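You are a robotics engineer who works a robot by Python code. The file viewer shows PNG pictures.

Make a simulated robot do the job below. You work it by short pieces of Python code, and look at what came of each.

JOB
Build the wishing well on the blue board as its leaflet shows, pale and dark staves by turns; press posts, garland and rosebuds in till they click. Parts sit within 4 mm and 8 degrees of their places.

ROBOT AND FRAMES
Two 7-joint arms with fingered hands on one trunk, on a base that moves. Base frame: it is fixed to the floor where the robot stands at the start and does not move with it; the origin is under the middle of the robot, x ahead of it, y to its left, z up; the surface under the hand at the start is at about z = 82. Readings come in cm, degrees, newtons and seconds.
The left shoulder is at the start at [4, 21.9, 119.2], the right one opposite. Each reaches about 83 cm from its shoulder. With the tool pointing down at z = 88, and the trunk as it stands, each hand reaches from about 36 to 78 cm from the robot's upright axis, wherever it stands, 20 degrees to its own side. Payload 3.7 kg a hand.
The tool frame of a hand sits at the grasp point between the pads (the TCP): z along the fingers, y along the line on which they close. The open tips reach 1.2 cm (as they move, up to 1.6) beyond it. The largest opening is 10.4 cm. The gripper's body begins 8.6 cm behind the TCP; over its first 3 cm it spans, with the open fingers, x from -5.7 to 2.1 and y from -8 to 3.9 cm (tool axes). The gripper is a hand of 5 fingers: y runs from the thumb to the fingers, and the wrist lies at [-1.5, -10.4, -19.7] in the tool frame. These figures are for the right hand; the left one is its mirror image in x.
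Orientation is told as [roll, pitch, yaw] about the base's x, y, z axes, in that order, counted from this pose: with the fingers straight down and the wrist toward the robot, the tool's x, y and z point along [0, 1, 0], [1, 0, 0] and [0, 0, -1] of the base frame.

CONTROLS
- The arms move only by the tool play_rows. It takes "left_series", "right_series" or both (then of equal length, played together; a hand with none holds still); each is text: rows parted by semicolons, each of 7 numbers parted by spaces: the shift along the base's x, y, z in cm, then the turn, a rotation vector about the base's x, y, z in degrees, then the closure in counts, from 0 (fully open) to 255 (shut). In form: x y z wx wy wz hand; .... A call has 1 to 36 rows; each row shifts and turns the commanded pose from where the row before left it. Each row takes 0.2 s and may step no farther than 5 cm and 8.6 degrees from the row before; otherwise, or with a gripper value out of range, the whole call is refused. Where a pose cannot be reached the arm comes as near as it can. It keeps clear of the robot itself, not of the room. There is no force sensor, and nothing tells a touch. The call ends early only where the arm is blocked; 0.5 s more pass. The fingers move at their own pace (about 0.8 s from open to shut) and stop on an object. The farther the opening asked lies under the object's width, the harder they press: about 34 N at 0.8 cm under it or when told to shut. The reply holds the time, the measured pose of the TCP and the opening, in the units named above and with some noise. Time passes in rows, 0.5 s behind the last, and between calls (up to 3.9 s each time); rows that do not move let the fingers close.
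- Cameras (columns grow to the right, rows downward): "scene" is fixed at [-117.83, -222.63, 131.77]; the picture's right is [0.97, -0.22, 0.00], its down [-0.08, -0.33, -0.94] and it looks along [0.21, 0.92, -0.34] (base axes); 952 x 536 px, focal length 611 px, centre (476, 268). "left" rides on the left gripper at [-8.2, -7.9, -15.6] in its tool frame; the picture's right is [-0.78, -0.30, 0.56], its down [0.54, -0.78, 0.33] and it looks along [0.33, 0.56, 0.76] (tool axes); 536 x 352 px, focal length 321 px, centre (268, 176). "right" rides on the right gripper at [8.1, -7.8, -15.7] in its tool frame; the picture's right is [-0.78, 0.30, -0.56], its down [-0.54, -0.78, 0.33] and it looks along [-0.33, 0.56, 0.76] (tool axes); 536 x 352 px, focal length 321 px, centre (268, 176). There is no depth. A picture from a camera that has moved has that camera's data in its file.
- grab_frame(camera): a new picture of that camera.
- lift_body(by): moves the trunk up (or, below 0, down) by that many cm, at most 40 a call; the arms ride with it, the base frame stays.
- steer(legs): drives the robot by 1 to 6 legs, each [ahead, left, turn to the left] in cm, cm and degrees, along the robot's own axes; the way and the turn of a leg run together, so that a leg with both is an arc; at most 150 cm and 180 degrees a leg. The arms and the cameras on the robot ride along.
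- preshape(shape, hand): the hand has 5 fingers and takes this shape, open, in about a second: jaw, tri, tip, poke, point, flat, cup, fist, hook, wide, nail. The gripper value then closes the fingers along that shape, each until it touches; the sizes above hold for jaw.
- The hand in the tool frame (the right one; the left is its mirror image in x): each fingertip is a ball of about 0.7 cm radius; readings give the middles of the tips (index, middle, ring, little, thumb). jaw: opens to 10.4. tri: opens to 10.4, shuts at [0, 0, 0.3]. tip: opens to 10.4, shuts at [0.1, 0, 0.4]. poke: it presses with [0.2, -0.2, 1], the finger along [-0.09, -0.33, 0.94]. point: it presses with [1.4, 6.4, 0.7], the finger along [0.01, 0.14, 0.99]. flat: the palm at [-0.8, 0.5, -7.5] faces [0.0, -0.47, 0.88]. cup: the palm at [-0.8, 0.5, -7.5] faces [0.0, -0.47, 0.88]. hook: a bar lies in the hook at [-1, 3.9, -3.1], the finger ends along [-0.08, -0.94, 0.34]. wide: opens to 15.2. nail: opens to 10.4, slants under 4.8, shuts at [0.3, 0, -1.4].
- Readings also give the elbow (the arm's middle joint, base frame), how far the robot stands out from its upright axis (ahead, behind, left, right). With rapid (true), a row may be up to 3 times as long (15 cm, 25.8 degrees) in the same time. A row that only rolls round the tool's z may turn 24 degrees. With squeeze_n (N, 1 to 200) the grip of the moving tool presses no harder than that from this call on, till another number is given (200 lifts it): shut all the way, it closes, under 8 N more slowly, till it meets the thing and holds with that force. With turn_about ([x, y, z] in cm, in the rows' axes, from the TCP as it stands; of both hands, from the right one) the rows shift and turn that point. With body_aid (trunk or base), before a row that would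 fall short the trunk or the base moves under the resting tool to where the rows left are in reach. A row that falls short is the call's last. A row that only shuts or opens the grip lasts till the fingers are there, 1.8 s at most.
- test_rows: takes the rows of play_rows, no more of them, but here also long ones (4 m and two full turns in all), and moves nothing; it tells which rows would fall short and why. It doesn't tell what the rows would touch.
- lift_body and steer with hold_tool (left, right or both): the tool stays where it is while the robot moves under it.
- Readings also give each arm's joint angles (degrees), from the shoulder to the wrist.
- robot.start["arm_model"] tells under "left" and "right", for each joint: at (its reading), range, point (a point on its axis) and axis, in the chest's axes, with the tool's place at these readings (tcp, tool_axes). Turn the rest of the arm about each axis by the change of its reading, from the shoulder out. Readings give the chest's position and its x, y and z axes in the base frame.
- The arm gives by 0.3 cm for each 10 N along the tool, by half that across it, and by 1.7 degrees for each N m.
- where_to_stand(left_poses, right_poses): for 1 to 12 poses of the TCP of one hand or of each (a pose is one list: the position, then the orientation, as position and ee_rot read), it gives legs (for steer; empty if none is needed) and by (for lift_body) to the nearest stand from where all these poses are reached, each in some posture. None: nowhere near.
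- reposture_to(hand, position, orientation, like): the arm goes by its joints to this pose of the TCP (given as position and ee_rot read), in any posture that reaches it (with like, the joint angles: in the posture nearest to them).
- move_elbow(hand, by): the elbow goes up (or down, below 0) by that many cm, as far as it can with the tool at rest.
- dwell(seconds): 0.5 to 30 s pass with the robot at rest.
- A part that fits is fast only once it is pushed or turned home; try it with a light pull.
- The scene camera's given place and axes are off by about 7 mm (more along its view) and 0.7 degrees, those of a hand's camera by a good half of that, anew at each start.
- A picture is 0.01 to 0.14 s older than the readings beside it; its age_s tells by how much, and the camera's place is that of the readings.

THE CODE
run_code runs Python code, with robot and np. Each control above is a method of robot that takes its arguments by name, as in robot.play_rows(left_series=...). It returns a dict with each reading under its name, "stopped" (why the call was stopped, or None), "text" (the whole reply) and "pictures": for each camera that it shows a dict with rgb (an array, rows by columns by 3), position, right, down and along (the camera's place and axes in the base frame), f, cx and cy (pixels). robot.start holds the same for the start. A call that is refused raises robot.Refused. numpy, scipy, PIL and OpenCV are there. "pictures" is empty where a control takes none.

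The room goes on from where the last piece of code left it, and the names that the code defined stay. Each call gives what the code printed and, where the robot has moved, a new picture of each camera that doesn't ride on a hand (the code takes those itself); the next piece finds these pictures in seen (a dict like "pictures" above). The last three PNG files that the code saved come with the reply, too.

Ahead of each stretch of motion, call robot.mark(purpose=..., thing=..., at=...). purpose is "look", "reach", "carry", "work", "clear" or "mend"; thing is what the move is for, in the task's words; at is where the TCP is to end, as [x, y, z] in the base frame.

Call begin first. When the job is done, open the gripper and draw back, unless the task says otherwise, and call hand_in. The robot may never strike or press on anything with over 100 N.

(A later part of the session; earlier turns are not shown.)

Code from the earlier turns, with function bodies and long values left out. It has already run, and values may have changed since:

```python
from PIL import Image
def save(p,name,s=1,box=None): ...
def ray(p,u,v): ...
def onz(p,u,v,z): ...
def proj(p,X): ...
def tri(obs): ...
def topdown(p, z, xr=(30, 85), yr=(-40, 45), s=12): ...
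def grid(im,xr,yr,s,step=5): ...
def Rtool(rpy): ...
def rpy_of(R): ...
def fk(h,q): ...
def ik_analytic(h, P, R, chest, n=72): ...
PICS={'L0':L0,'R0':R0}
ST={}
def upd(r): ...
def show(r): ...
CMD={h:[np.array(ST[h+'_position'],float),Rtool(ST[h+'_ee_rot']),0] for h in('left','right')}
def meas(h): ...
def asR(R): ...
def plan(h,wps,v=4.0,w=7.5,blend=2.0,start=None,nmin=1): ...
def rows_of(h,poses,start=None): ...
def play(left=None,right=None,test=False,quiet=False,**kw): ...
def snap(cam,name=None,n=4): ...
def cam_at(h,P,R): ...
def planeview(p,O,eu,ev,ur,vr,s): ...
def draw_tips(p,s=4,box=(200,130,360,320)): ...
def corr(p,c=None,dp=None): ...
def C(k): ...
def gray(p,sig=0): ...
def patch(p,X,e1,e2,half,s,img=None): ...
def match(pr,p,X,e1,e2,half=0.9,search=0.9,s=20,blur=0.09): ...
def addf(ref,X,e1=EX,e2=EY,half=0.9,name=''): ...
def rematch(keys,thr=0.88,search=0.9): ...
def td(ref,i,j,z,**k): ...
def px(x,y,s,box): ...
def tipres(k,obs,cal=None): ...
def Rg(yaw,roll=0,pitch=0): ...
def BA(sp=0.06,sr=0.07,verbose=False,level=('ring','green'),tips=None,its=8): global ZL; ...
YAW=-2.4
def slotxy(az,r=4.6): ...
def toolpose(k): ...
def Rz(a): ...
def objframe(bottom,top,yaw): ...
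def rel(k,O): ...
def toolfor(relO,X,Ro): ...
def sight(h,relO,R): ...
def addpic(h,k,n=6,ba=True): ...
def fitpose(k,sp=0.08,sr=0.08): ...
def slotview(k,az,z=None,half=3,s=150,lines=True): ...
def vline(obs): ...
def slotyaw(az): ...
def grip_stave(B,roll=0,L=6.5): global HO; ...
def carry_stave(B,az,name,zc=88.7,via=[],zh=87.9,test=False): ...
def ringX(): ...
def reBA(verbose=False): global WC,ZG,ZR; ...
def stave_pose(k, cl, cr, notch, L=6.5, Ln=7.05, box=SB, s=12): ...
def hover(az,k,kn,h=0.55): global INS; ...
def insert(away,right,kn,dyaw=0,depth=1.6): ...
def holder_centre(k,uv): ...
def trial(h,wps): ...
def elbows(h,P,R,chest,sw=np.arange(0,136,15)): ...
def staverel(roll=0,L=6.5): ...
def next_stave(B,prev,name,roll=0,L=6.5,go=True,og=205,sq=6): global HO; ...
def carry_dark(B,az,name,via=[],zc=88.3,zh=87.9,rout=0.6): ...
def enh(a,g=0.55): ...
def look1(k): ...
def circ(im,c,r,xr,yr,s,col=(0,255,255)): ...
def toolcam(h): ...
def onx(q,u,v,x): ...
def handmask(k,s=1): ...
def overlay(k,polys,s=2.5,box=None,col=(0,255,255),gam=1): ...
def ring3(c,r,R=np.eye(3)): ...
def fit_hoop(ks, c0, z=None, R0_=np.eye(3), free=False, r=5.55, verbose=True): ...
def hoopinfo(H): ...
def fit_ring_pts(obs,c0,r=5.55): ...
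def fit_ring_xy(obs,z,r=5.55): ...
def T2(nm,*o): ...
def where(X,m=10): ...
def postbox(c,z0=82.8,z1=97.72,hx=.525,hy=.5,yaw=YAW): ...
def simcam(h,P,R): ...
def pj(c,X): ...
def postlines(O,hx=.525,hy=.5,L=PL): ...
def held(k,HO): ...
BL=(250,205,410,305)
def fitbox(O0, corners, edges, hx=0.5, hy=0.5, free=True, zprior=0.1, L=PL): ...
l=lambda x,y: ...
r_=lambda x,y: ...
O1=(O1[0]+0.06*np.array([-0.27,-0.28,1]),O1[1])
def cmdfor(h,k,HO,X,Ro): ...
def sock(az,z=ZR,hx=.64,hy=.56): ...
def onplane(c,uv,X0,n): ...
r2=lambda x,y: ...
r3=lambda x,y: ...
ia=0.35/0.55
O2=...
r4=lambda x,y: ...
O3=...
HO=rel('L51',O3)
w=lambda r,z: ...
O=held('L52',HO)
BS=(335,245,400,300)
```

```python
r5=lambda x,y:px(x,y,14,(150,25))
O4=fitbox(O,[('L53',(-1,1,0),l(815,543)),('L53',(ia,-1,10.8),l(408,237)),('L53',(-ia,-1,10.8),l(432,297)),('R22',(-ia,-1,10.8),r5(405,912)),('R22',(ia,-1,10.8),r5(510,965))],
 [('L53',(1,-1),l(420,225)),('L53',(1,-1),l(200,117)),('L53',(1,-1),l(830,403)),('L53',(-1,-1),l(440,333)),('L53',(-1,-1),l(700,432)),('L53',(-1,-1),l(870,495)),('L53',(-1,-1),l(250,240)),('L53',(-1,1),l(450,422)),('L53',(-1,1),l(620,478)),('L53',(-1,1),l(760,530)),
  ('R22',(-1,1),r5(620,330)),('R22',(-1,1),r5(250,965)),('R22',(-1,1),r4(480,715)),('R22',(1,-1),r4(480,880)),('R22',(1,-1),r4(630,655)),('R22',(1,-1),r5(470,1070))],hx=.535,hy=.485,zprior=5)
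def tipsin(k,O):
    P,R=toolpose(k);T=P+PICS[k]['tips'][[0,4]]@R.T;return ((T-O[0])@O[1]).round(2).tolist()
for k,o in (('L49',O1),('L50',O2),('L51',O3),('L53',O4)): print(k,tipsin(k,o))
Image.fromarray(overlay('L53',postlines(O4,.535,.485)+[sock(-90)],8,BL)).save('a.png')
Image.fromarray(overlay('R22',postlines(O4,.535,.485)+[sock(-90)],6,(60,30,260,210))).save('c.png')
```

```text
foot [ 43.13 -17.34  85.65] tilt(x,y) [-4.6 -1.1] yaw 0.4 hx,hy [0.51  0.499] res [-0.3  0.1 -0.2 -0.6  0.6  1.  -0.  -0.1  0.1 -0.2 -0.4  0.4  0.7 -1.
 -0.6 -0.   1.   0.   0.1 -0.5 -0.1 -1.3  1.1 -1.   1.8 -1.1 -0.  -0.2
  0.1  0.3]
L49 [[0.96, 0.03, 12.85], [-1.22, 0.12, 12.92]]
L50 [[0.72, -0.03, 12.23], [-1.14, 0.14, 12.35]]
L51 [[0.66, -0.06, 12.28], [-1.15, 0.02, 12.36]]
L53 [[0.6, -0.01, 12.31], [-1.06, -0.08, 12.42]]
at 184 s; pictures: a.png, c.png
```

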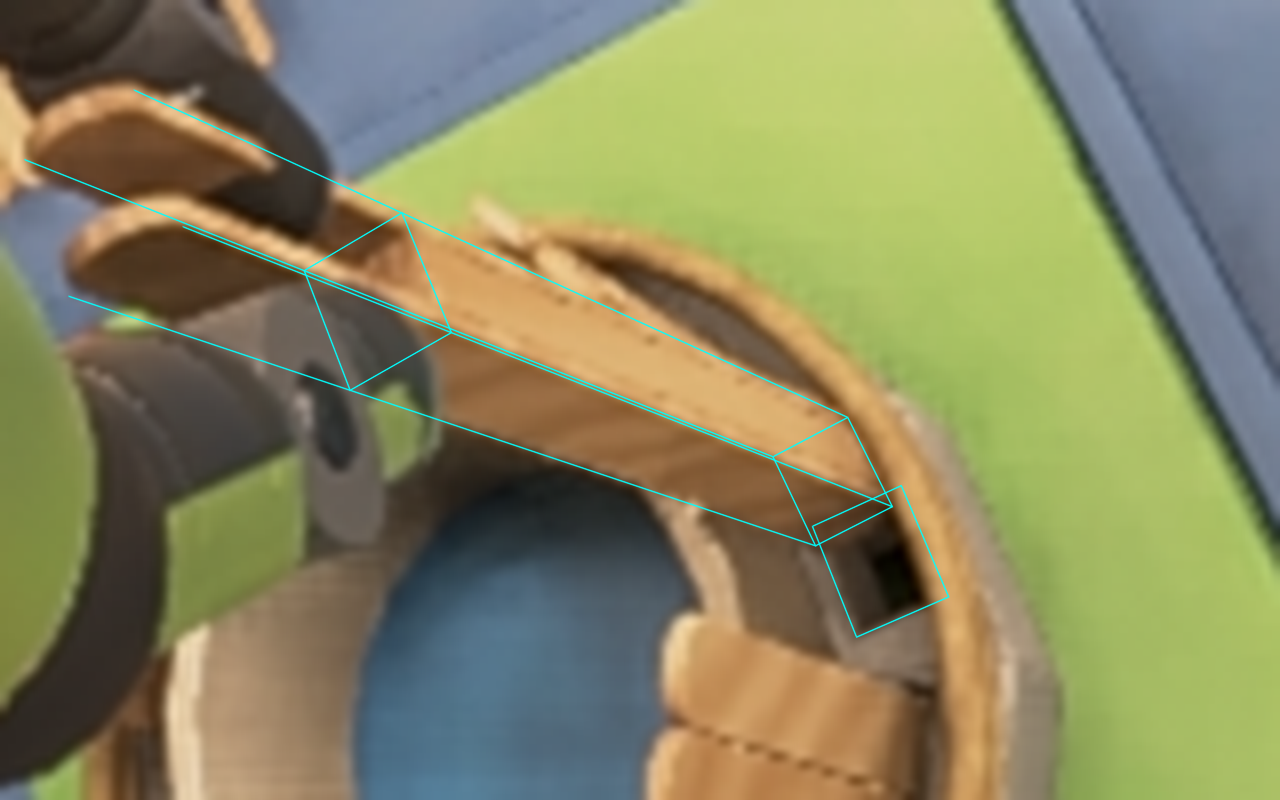

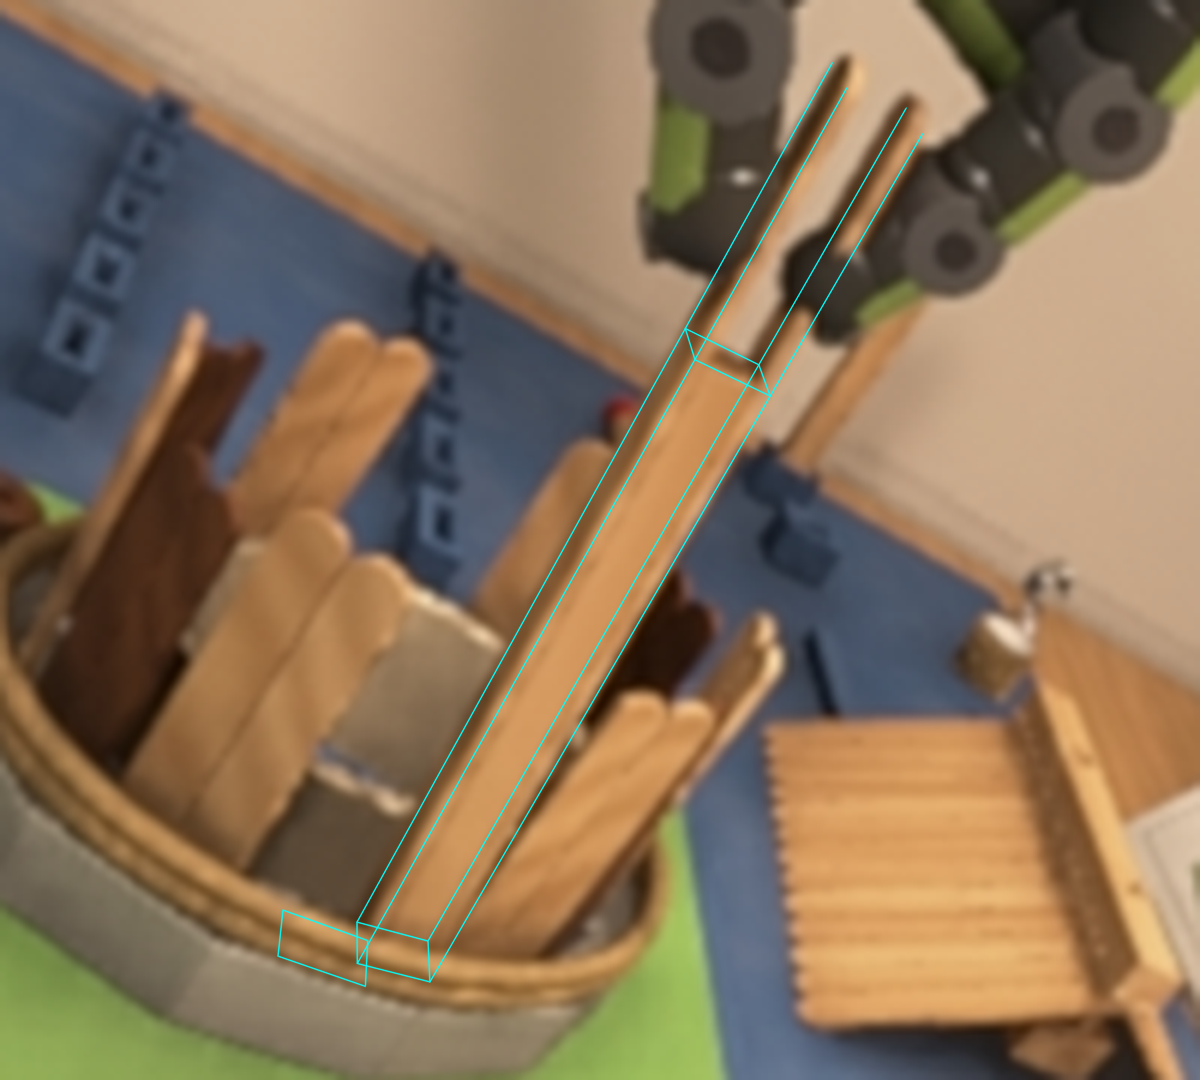

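```python
HO=rel('L53',O4)
robot.mark(purpose='mend',thing='post',at=[42.1,-17.3,98.4])
w=lambda r,z:(*cmdfor('left','L53',HO,[*slotxy(-90,r),z],Rz(YAW)),255)
print(w(4.55,85.7)[0],rpy_of(w(4.55,85.7)[1]))
play(left=plan('left',[w(4.55,85.7)+(0.25,)],w=1.5,blend=1.0))
upd(robot.dwell(seconds=0.5))
addpic('left','L54');addpic('right','R23')
O=held('L54',HO);print(O[0],slotxy(-90),ST['left_fingertips'])
Image.fromarray(overlay('L54',postlines(O,.535,.485)+[sock(-90)],8,BL)).save('a.png');save(PICS['L54'],'b.png',16,BS)
Image.fromarray(overlay('R23',postlines(O,.535,.485)+[sock(-90)],6,(60,30,260,210))).save('c.png')
```

```text
[ 41.8580582  -16.94826021  98.41304127] [-1.28389982  0.07394591 -1.8046271 ]
t 185.2 rows 5
left [ 42.11 -17.19  98.45] [-1.5, -0.2, -2.4] err [ 0.25 -0.24  0.04] [-0.2 -0.3 -0.6] open 0.38 q [116.1, 38.8, -122.8, 123.0, 57.8, -60.7, 93.7] elb [23.2, 10.84, 129.58]
L54 64 feat, med px 0.04 dp [-0.03  0.15 -0.02  0.02  0.04  0.02] tool [ 42.14 -17.09  98.45] [-1.5 -0.2 -2.4] -cmd [ 0.28 -0.14  0.04]
R23 9 feat, med px 0.18 dp [-0.01 -0.03 -0.03 -0.02  0.   -0.05] tool [ 47.   -30.46  94.99] [ -0.1 -35.2  69.8] -cmd [ 0.08 -0.14  0.37]
[ 42.24129472 -17.25655708  85.70555799] [ 42.22685383 -17.37265447] [[-0.13, 0.67, 0.44], [0.87, -0.29, -5.91], [2.59, -0.38, -6.49], [3.68, -0.49, -7.02], [0.01, -0.98, 0.31]]
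at 186 s; pictures: scene, a.png, b.png, c.png
```

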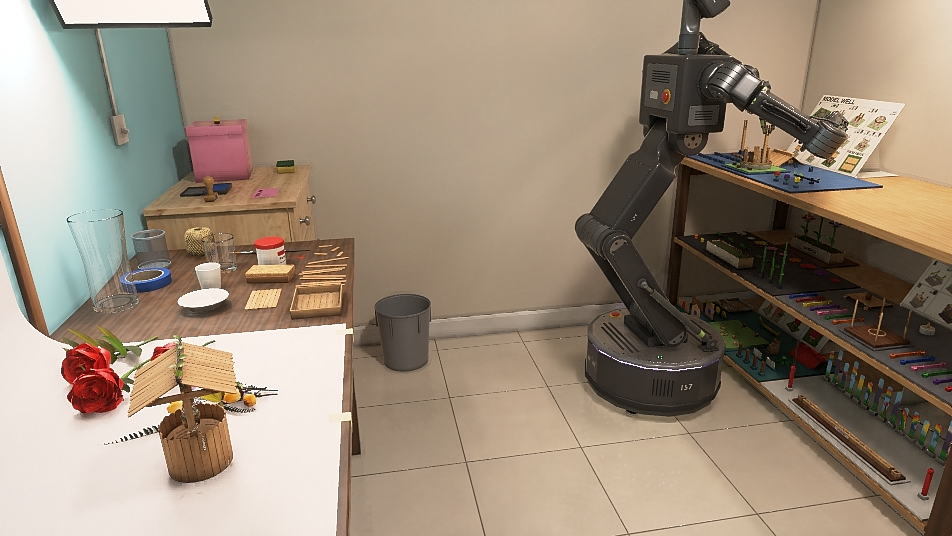

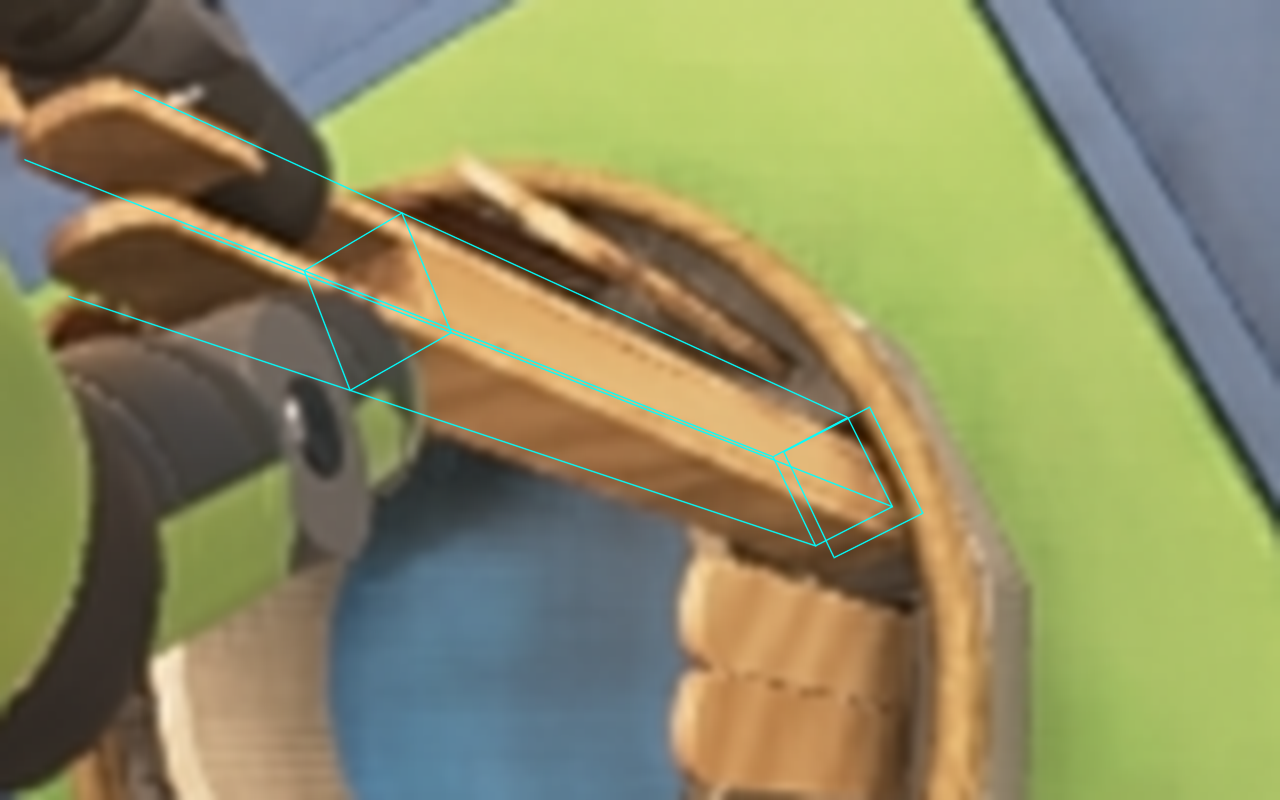

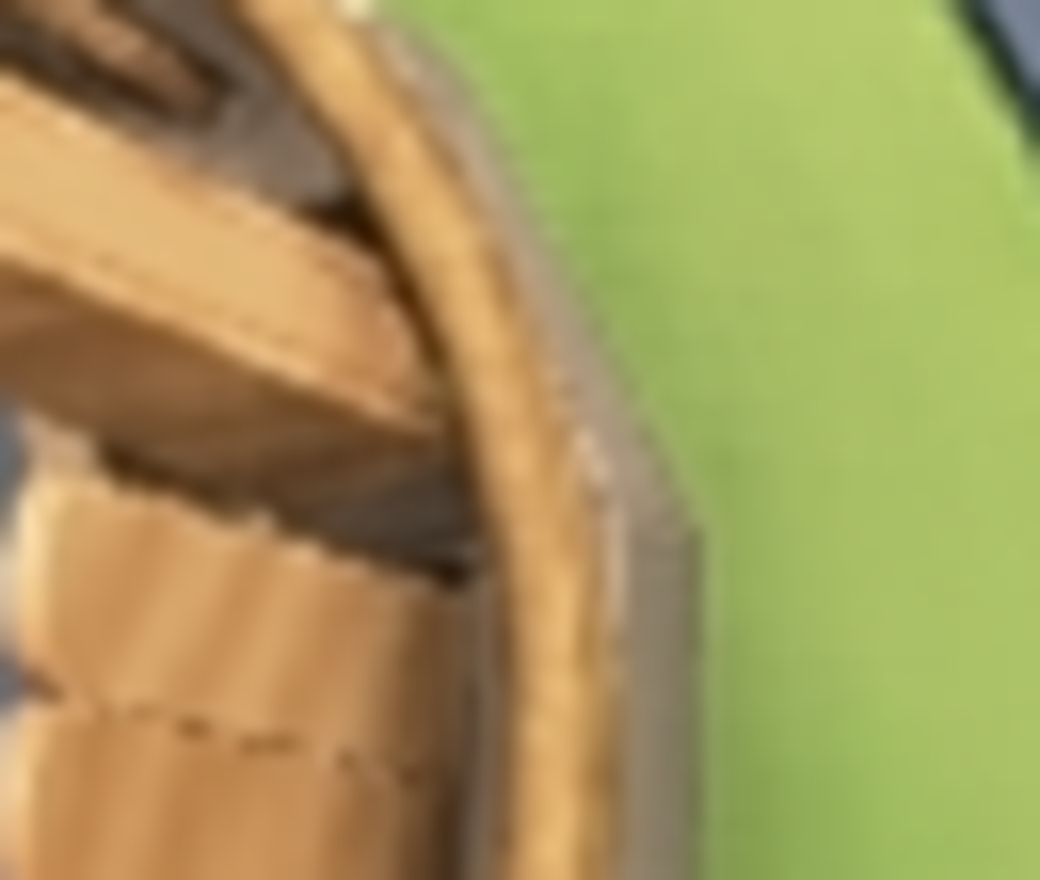

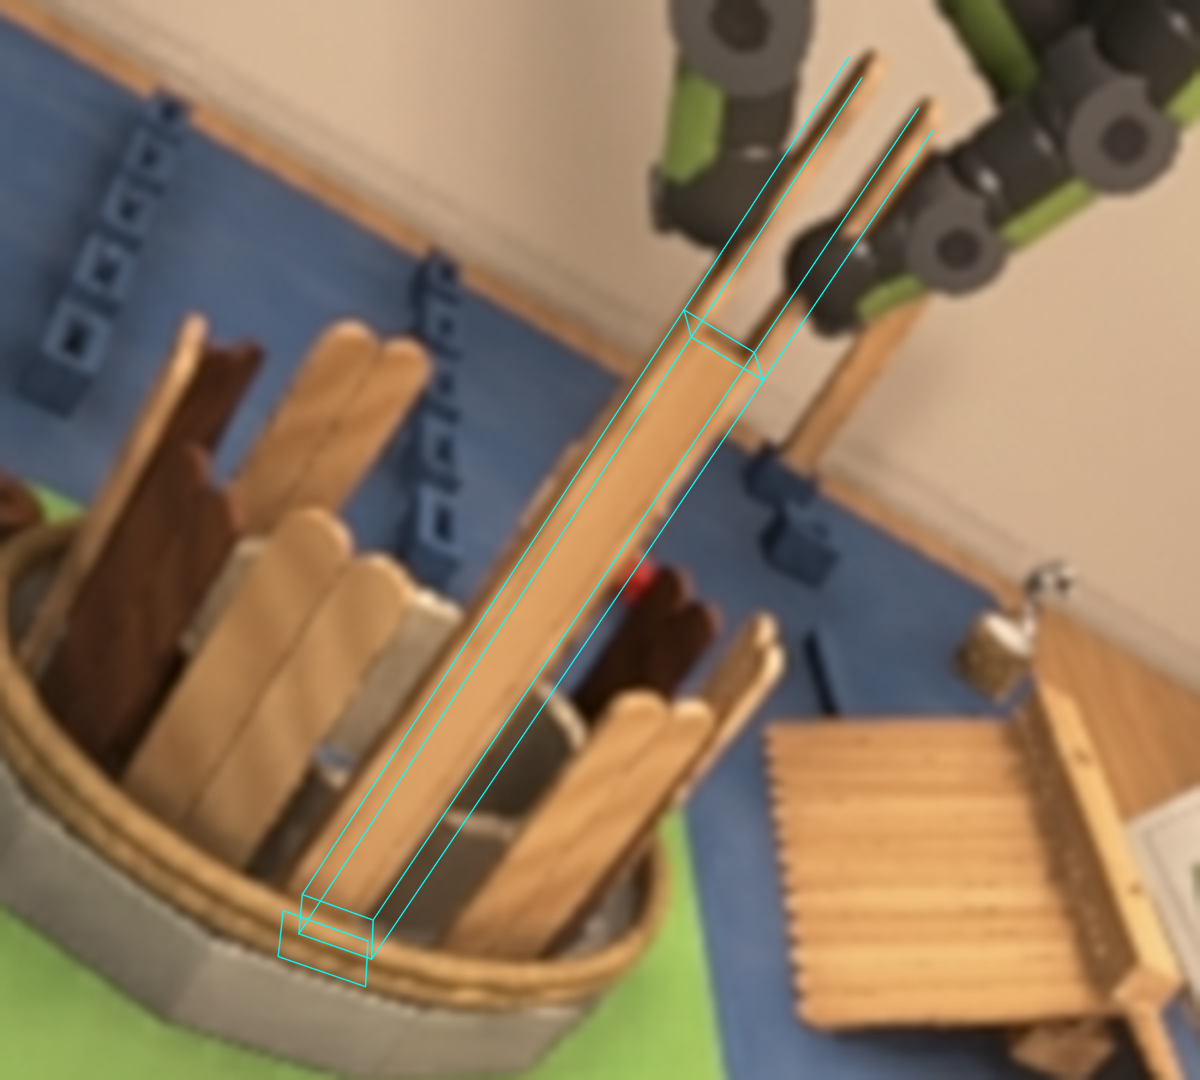

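```python
b16=lambda x,y:px(x,y,16,BS)
O5=fitbox(O,[('L54',(-1,1,0),b16(290,510)),('L54',(1,-1,0),b16(383,255)),('L54',(-1,-1,0),b16(449,434)),('L54',(ia,-1,10.8),l(402,245)),('L54',(-ia,-1,10.8),l(425,305)),('R23',(-ia,-1,10.8),r4(703,335)),('R23',(ia,-1,10.8),r4(745,362))],
 [('L54',(1,-1),l(420,225)),('L54',(1,-1),l(200,115)),('L54',(1,-1),b16(200,165)),('L54',(-1,-1),l(440,342)),('L54',(-1,-1),b16(200,335)),('L54',(-1,-1),l(250,243)),('L54',(-1,1),l(450,437)),('L54',(-1,1),l(620,497)),('L54',(-1,1),b16(140,452)),
  ('R23',(-1,1),r4(462,615)),('R23',(-1,1),r4(300,848)),('R23',(1,-1),r4(390,860)),('R23',(1,-1),r4(575,610))],hx=.535,hy=.485,zprior=5)
print(tipsin('L54',O5))
Image.fromarray(overlay('L54',postlines(O5,.535,.485)+[sock(-90)],16,BS)).save('a.png')
```

```text
foot [ 41.8  -17.25  85.75] tilt(x,y) [2.  0.3] yaw -5.4 hx,hy [0.486 0.506] res [-0.   0.3  0.1  1.2  0.4  0.6  0.7 -0.5  0.7  0.9  0.8 -0.4  0.7 -0.3
  0.6  0.6  1.  -0.9 -0.3  0.7 -0.4  0.2  0.3 -0.8 -0.3 -1.4 -1.2  0.
 -0.5  0.2 -0.3]
[[0.58, -0.02, 12.29], [-1.08, 0.04, 12.36]]
at 186 s; pictures: a.png
```

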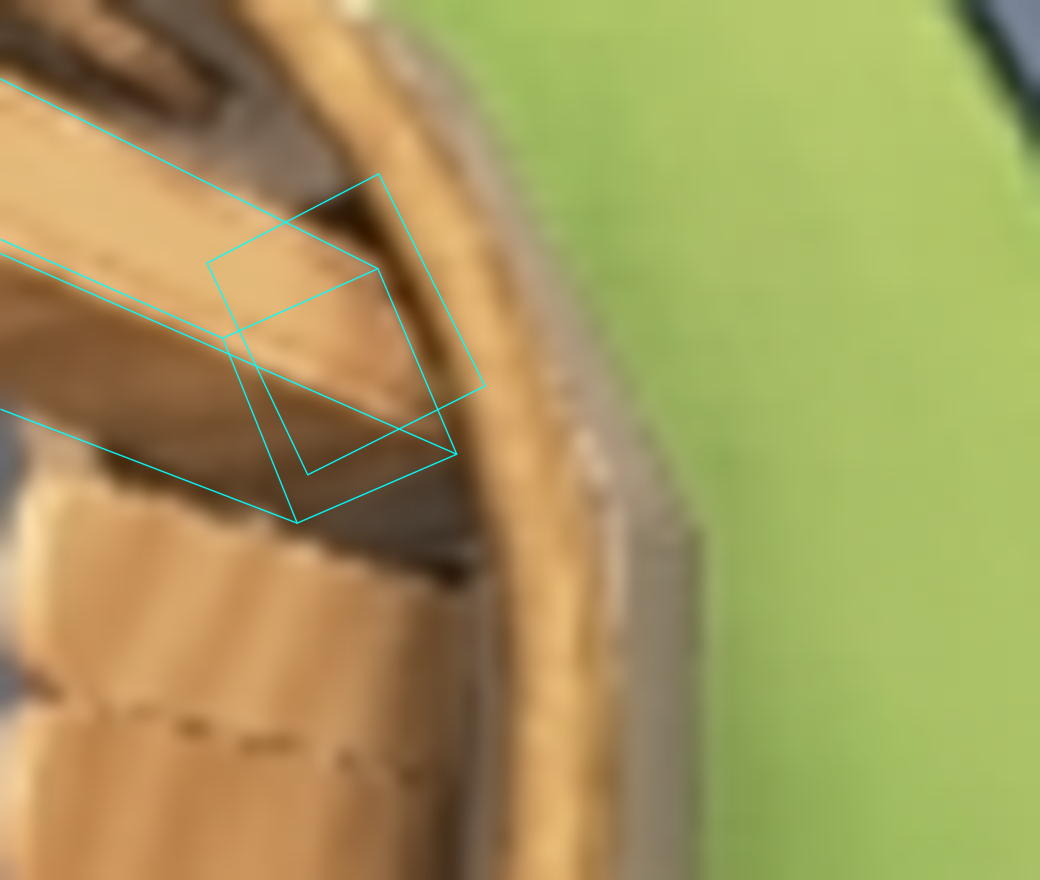

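```python
HO=rel('L54',O5)
P0,R0=CMD['left'][:2]
play(left=plan('left',[(P0+[0.41,-0.13,-0.15],R0,255,0.2)],blend=0.6))
upd(robot.dwell(seconds=0.5))
addpic('left','L55');addpic('right','R24')
O=held('L55',HO);print(O[0],slotxy(-90),ST['left_fingertips'])
Image.fromarray(overlay('L55',postlines(O,.52,.485)+[sock(-90)],16,BS)).save('a.png');save(PICS['L55'],'b.png',16,BS)
Image.fromarray(overlay('R24',postlines(O,.52,.485)+[sock(-90)],6,(60,30,260,210))).save('c.png')
```

```text
t 186.8 rows 3
left [ 42.79 -17.25  98.28] [-1.5, -0.2, -2.4] err [ 0.52 -0.17  0.02] [-0.2 -0.3 -0.6] open 0.38 q [116.3, 38.0, -123.6, 121.7, 58.0, -59.7, 93.7] elb [23.3, 10.97, 129.85]
L55 64 feat, med px 0.04 dp [-0.07  0.08  0.03 -0.06 -0.02  0.09] tool [ 42.66 -17.23  98.3 ] [-1.5 -0.2 -2.4] -cmd [ 0.39 -0.15  0.04]
R24 9 feat, med px 0.16 dp [-0.01 -0.02 -0.02 -0.03 -0.01 -0.04] tool [ 47.   -30.45  94.98] [ -0.1 -35.2  69.8] -cmd [ 0.08 -0.13  0.37]
[ 42.30332857 -17.37703085  85.59909642] [ 42.22685383 -17.37265447] [[-0.21, 0.82, 0.42], [0.87, -0.29, -5.91], [2.59, -0.38, -6.49], [3.68, -0.49, -7.02], [-0.16, -1.01, 0.34]]
at 187 s; pictures: scene, a.png, b.png, c.png
```

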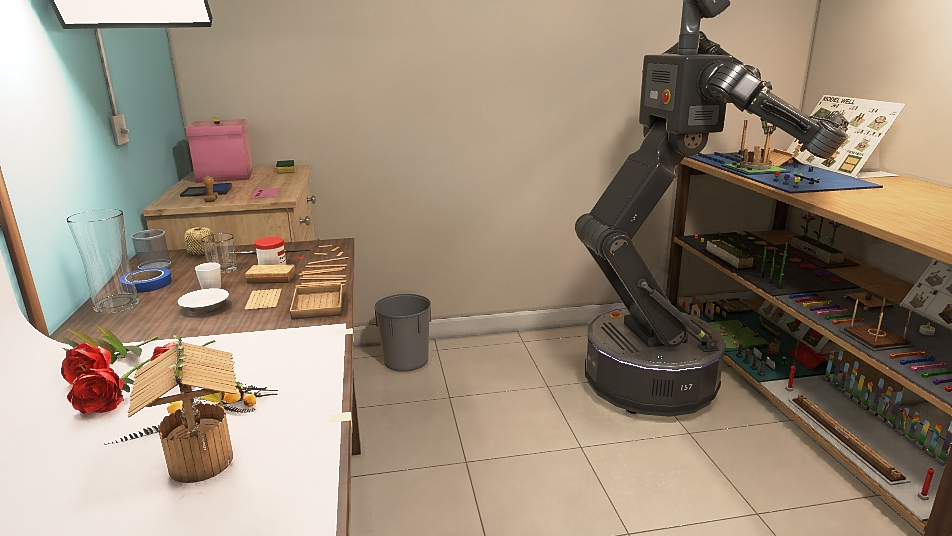

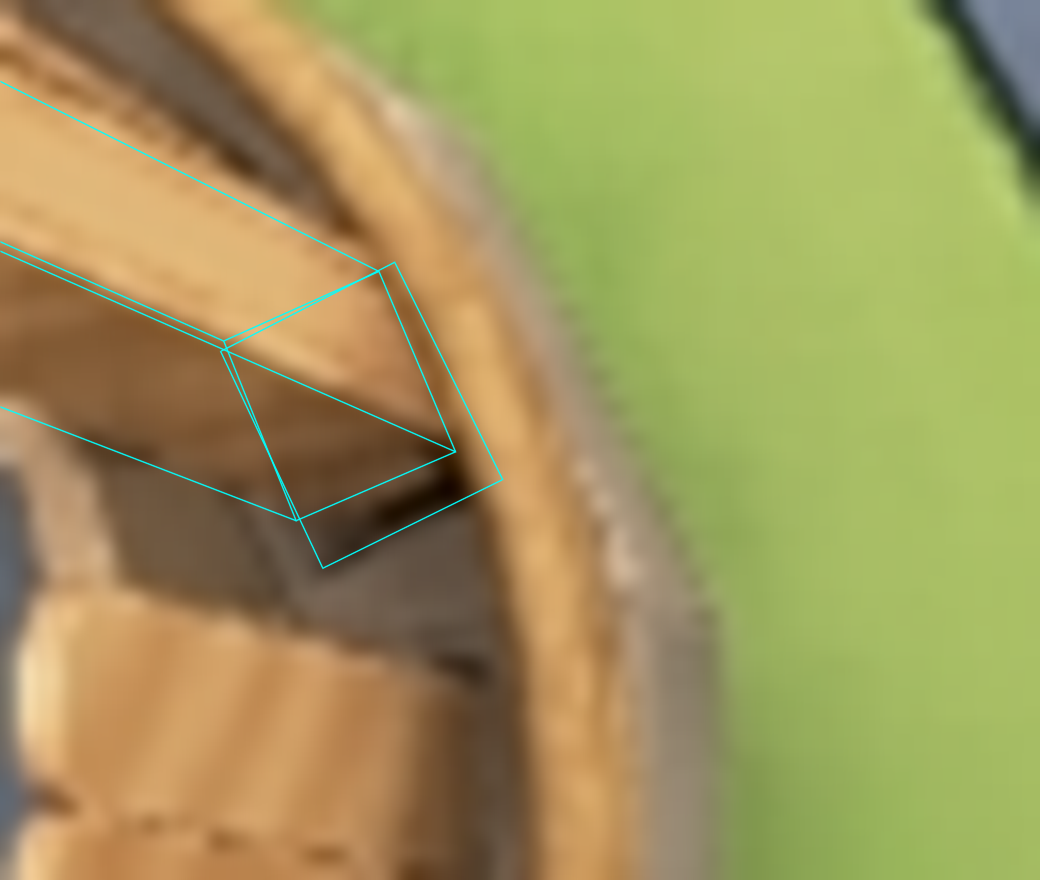

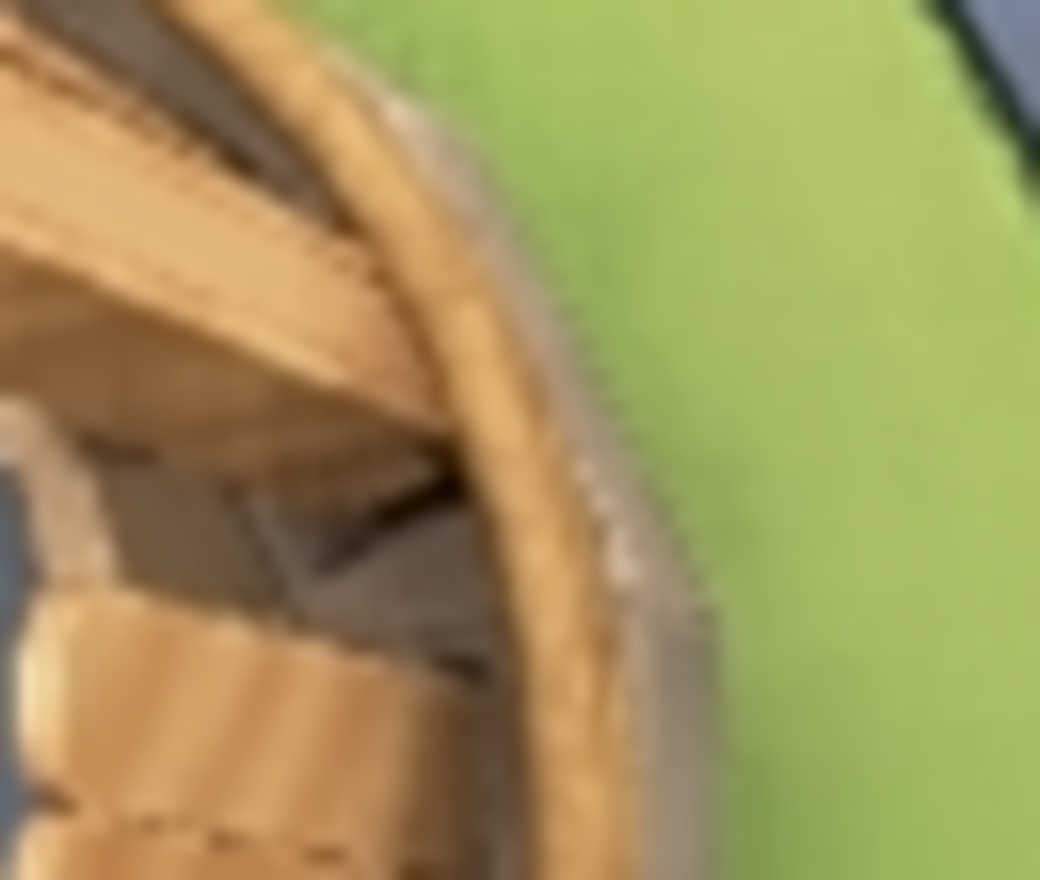

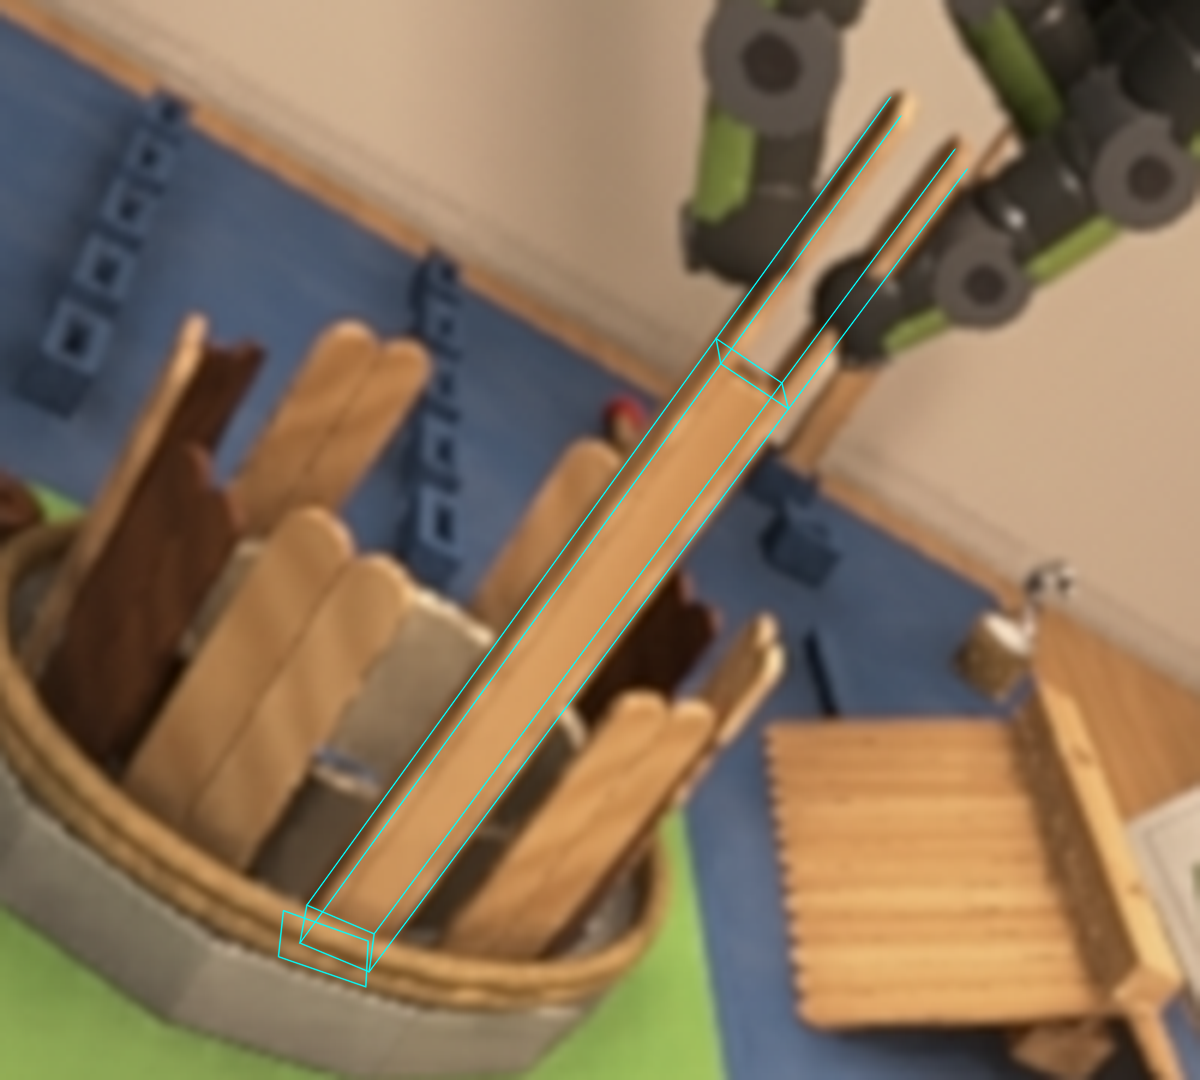

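```python
robot.mark(purpose='carry',thing='post',at=[42.3,-17.3,96.4])
P0,R0=CMD['left'][:2]
play(left=plan('left',[(P0+[-0.09,-0.02,-0.1],R0,255,0.15),(P0+[-0.1,-0.02,-0.8],R0,255,0.25)],blend=0.6))
upd(robot.dwell(seconds=0.5))
addpic('left','L56');addpic('right','R25')
O=held('L56',HO);print(O[0],slotxy(-90),ST['left_fingertips'])
Image.fromarray(overlay('L56',postlines(O,.52,.485)+[sock(-90)],8,BL)).save('a.png');save(PICS['L56'],'b.png',16,BS)
Image.fromarray(overlay('R25',postlines(O,.52,.485)+[sock(-90)],6,(60,30,260,210))).save('c.png')
```

```text
t 188.6 rows 5
left [ 42.66 -17.43  97.53] [-1.5, -0.3, -2.4] err [ 0.49 -0.33  0.07] [-0.2 -0.4 -0.6] open 0.53 q [115.1, 37.7, -123.7, 121.7, 56.5, -59.7, 94.7] elb [23.71, 10.48, 129.39]
L56 63 feat, med px 0.03 dp [ 0.03  0.05  0.02  0.06 -0.01 -0.01] tool [ 42.59 -17.33  97.54] [-1.5 -0.3 -2.4] -cmd [ 0.42 -0.23  0.07]
R25 9 feat, med px 0.17 dp [-0.01 -0.02 -0.02 -0.03 -0.01 -0.04] tool [ 46.99 -30.47  94.99] [ -0.1 -35.2  69.8] -cmd [ 0.06 -0.15  0.38]
[ 42.27007566 -17.49047183  84.83706231] [ 42.22685383 -17.37265447] [[-0.2, 0.66, 0.37], [0.87, -0.29, -5.91], [2.59, -0.38, -6.49], [3.68, -0.49, -7.02], [-0.06, -1.0, 0.3]]
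at 189 s; pictures: scene, a.png, b.png, c.png
```

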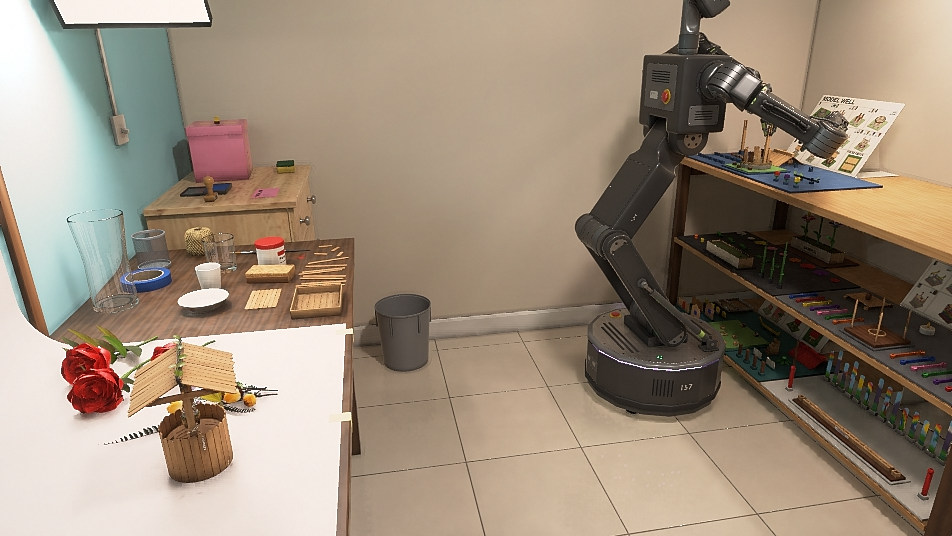

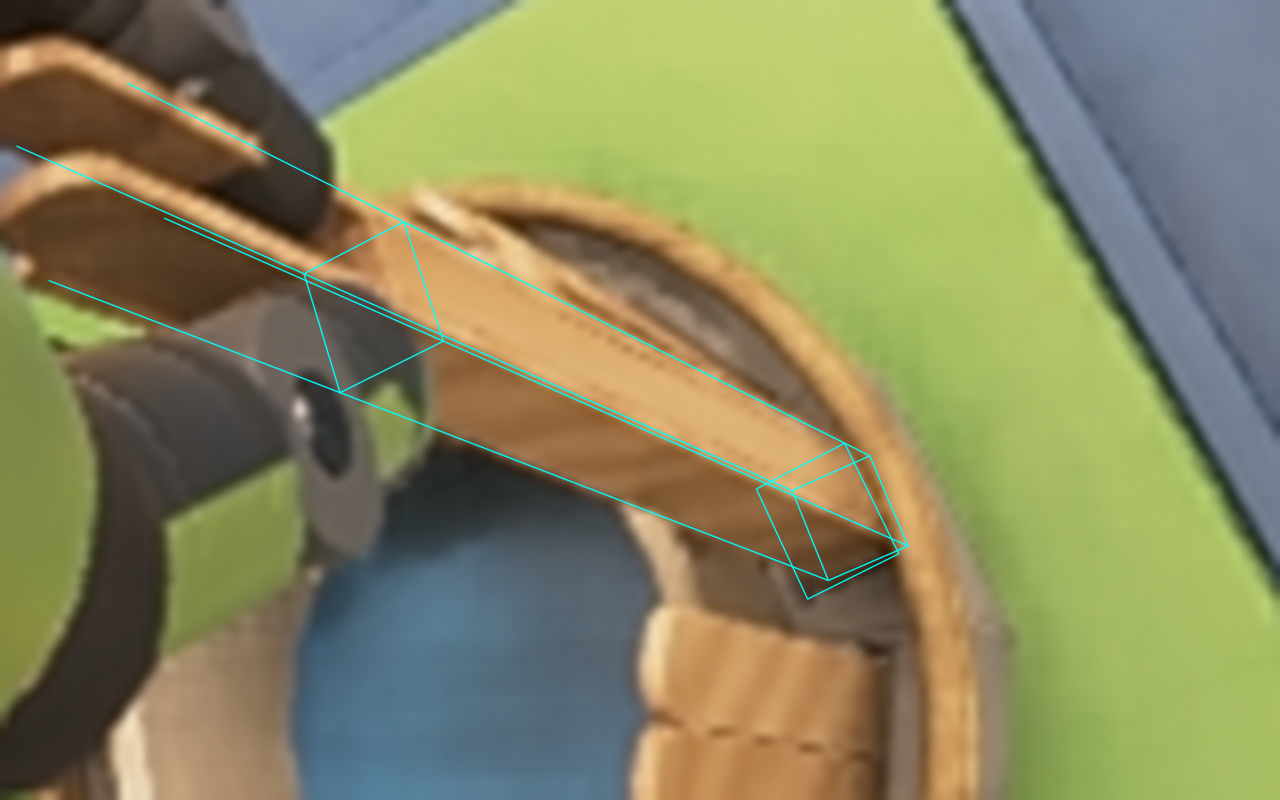

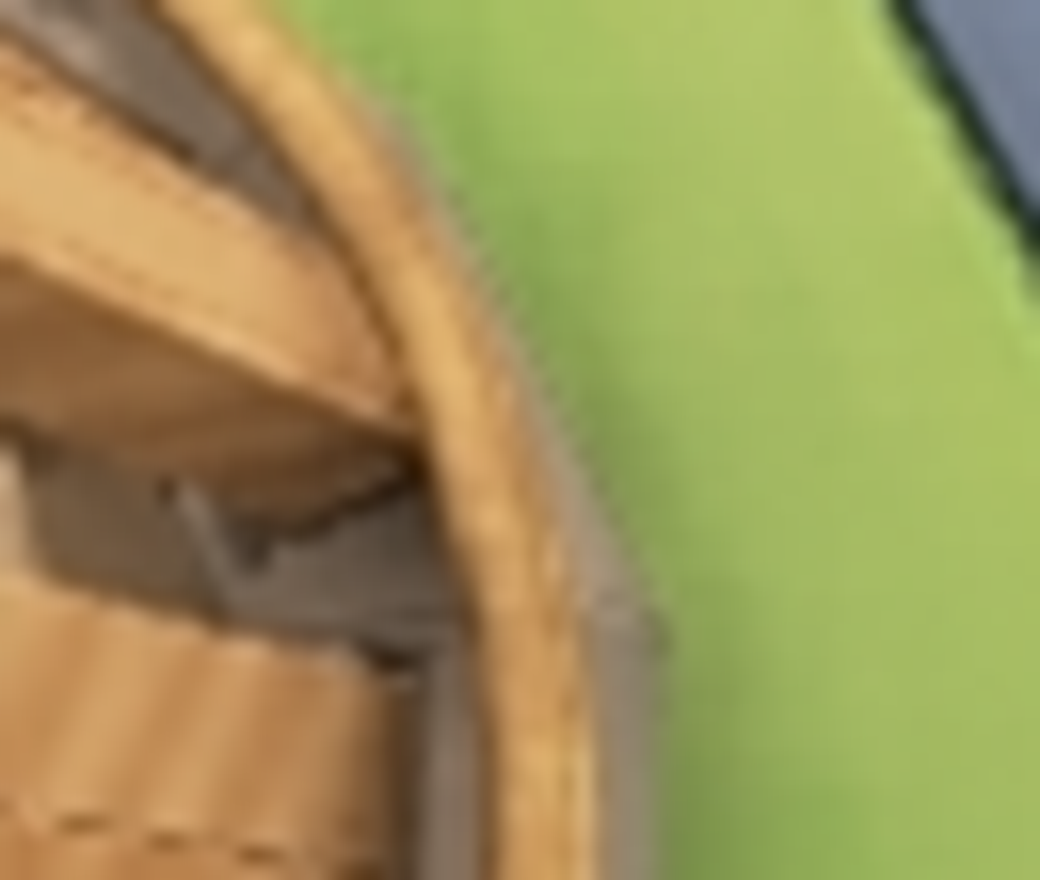

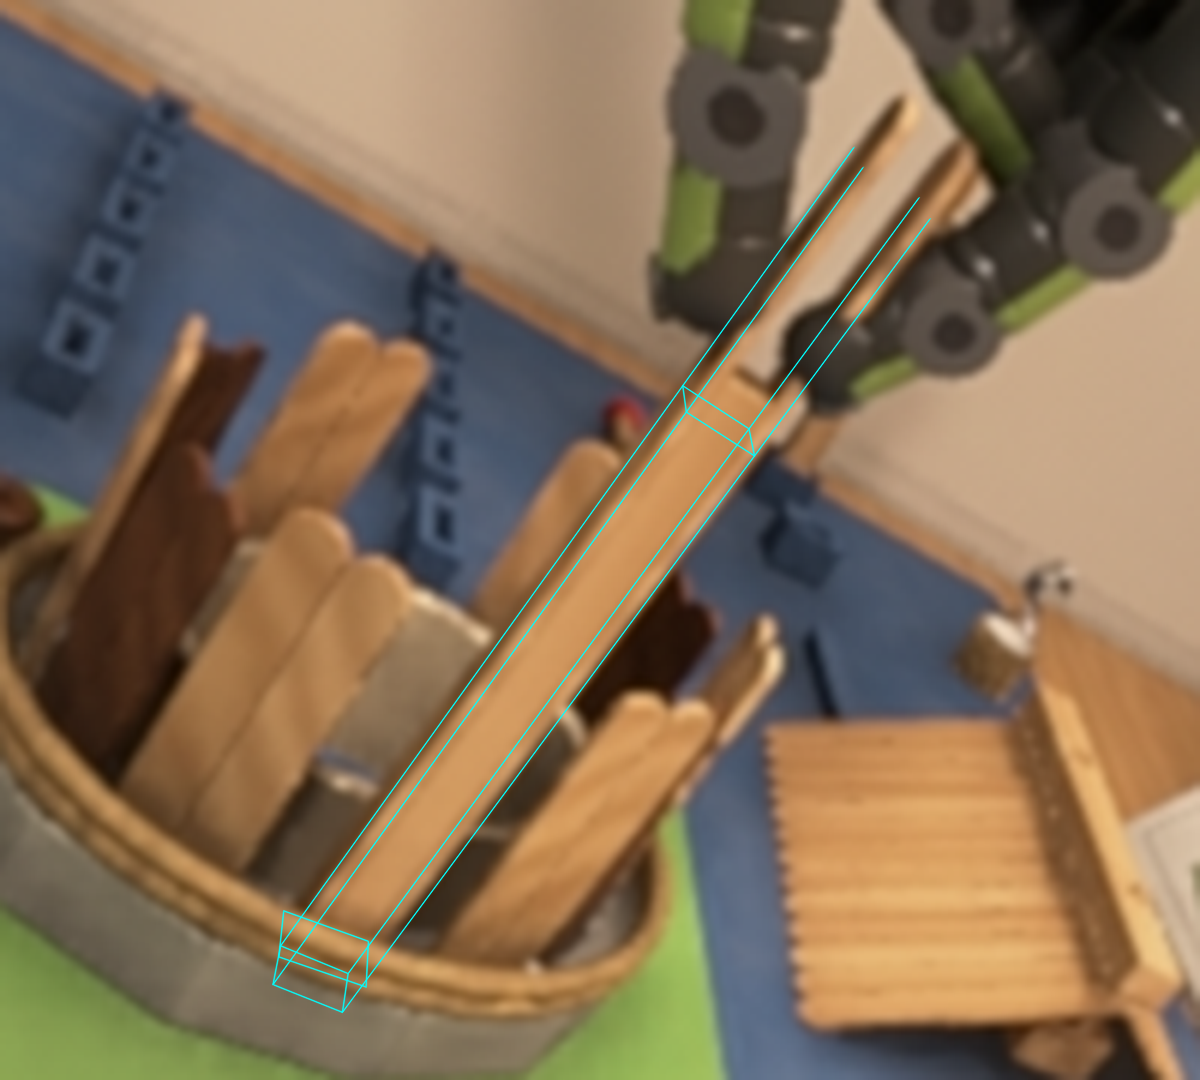

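```python
O6=fitbox((O[0]+[0,0,.55],O[1]),[('L56',(-1,1,0),b16(243,538)),('R25',(-ia,-1,10.8),r4(728,370)),('R25',(ia,-1,10.8),r4(770,398)),('L56',(ia,-1,10.8),l(372,222))],
 [('L56',(1,-1),l(380,205)),('L56',(1,-1),l(150,85)),('L56',(1,-1),b16(200,175)),('L56',(-1,-1),l(450,342)),('L56',(-1,-1),b16(200,350)),('L56',(-1,-1),b16(380,432)),('L56',(-1,-1),l(200,212)),('L56',(-1,1),l(450,432)),('L56',(-1,1),l(610,490)),('L56',(-1,1),b16(120,462)),
  ('R25',(-1,1),r4(492,640)),('R25',(-1,1),r4(375,790)),('R25',(1,-1),r4(420,895)),('R25',(1,-1),r4(615,640))],hx=.535,hy=.485,zprior=5)
print(tipsin('L56',O6))
Image.fromarray(overlay('L56',postlines(O6,.535,.485)+[sock(-90)],16,BS,gam=0.7)).save('a.png')
Image.fromarray(overlay('L56',[],28,(340,258,375,293),gam=0.6)).save('b.png')
Image.fromarray(overlay('R25',postlines(O6,.535,.485)+[sock(-90)],6,(60,30,260,210))).save('c.png')
```

```text
foot [ 42.2  -17.45  85.58] tilt(x,y) [ 1.8 -0.7] yaw -3.3 hx,hy [0.525 0.473] res [ 0.8 -1.   0.2  0.1  0.6  0.2  0.4 -0.3 -0.1 -0.4  1.2 -0.5 -0.1  0.
  0.8  0.2  1.1  0.3  0.3 -0.9 -0.1  0.5  0.  -0.1 -0.1  0.2]
[[0.68, 0.06, 11.63], [-0.99, 0.17, 11.63]]
at 189 s; pictures: a.png, b.png, c.png
```

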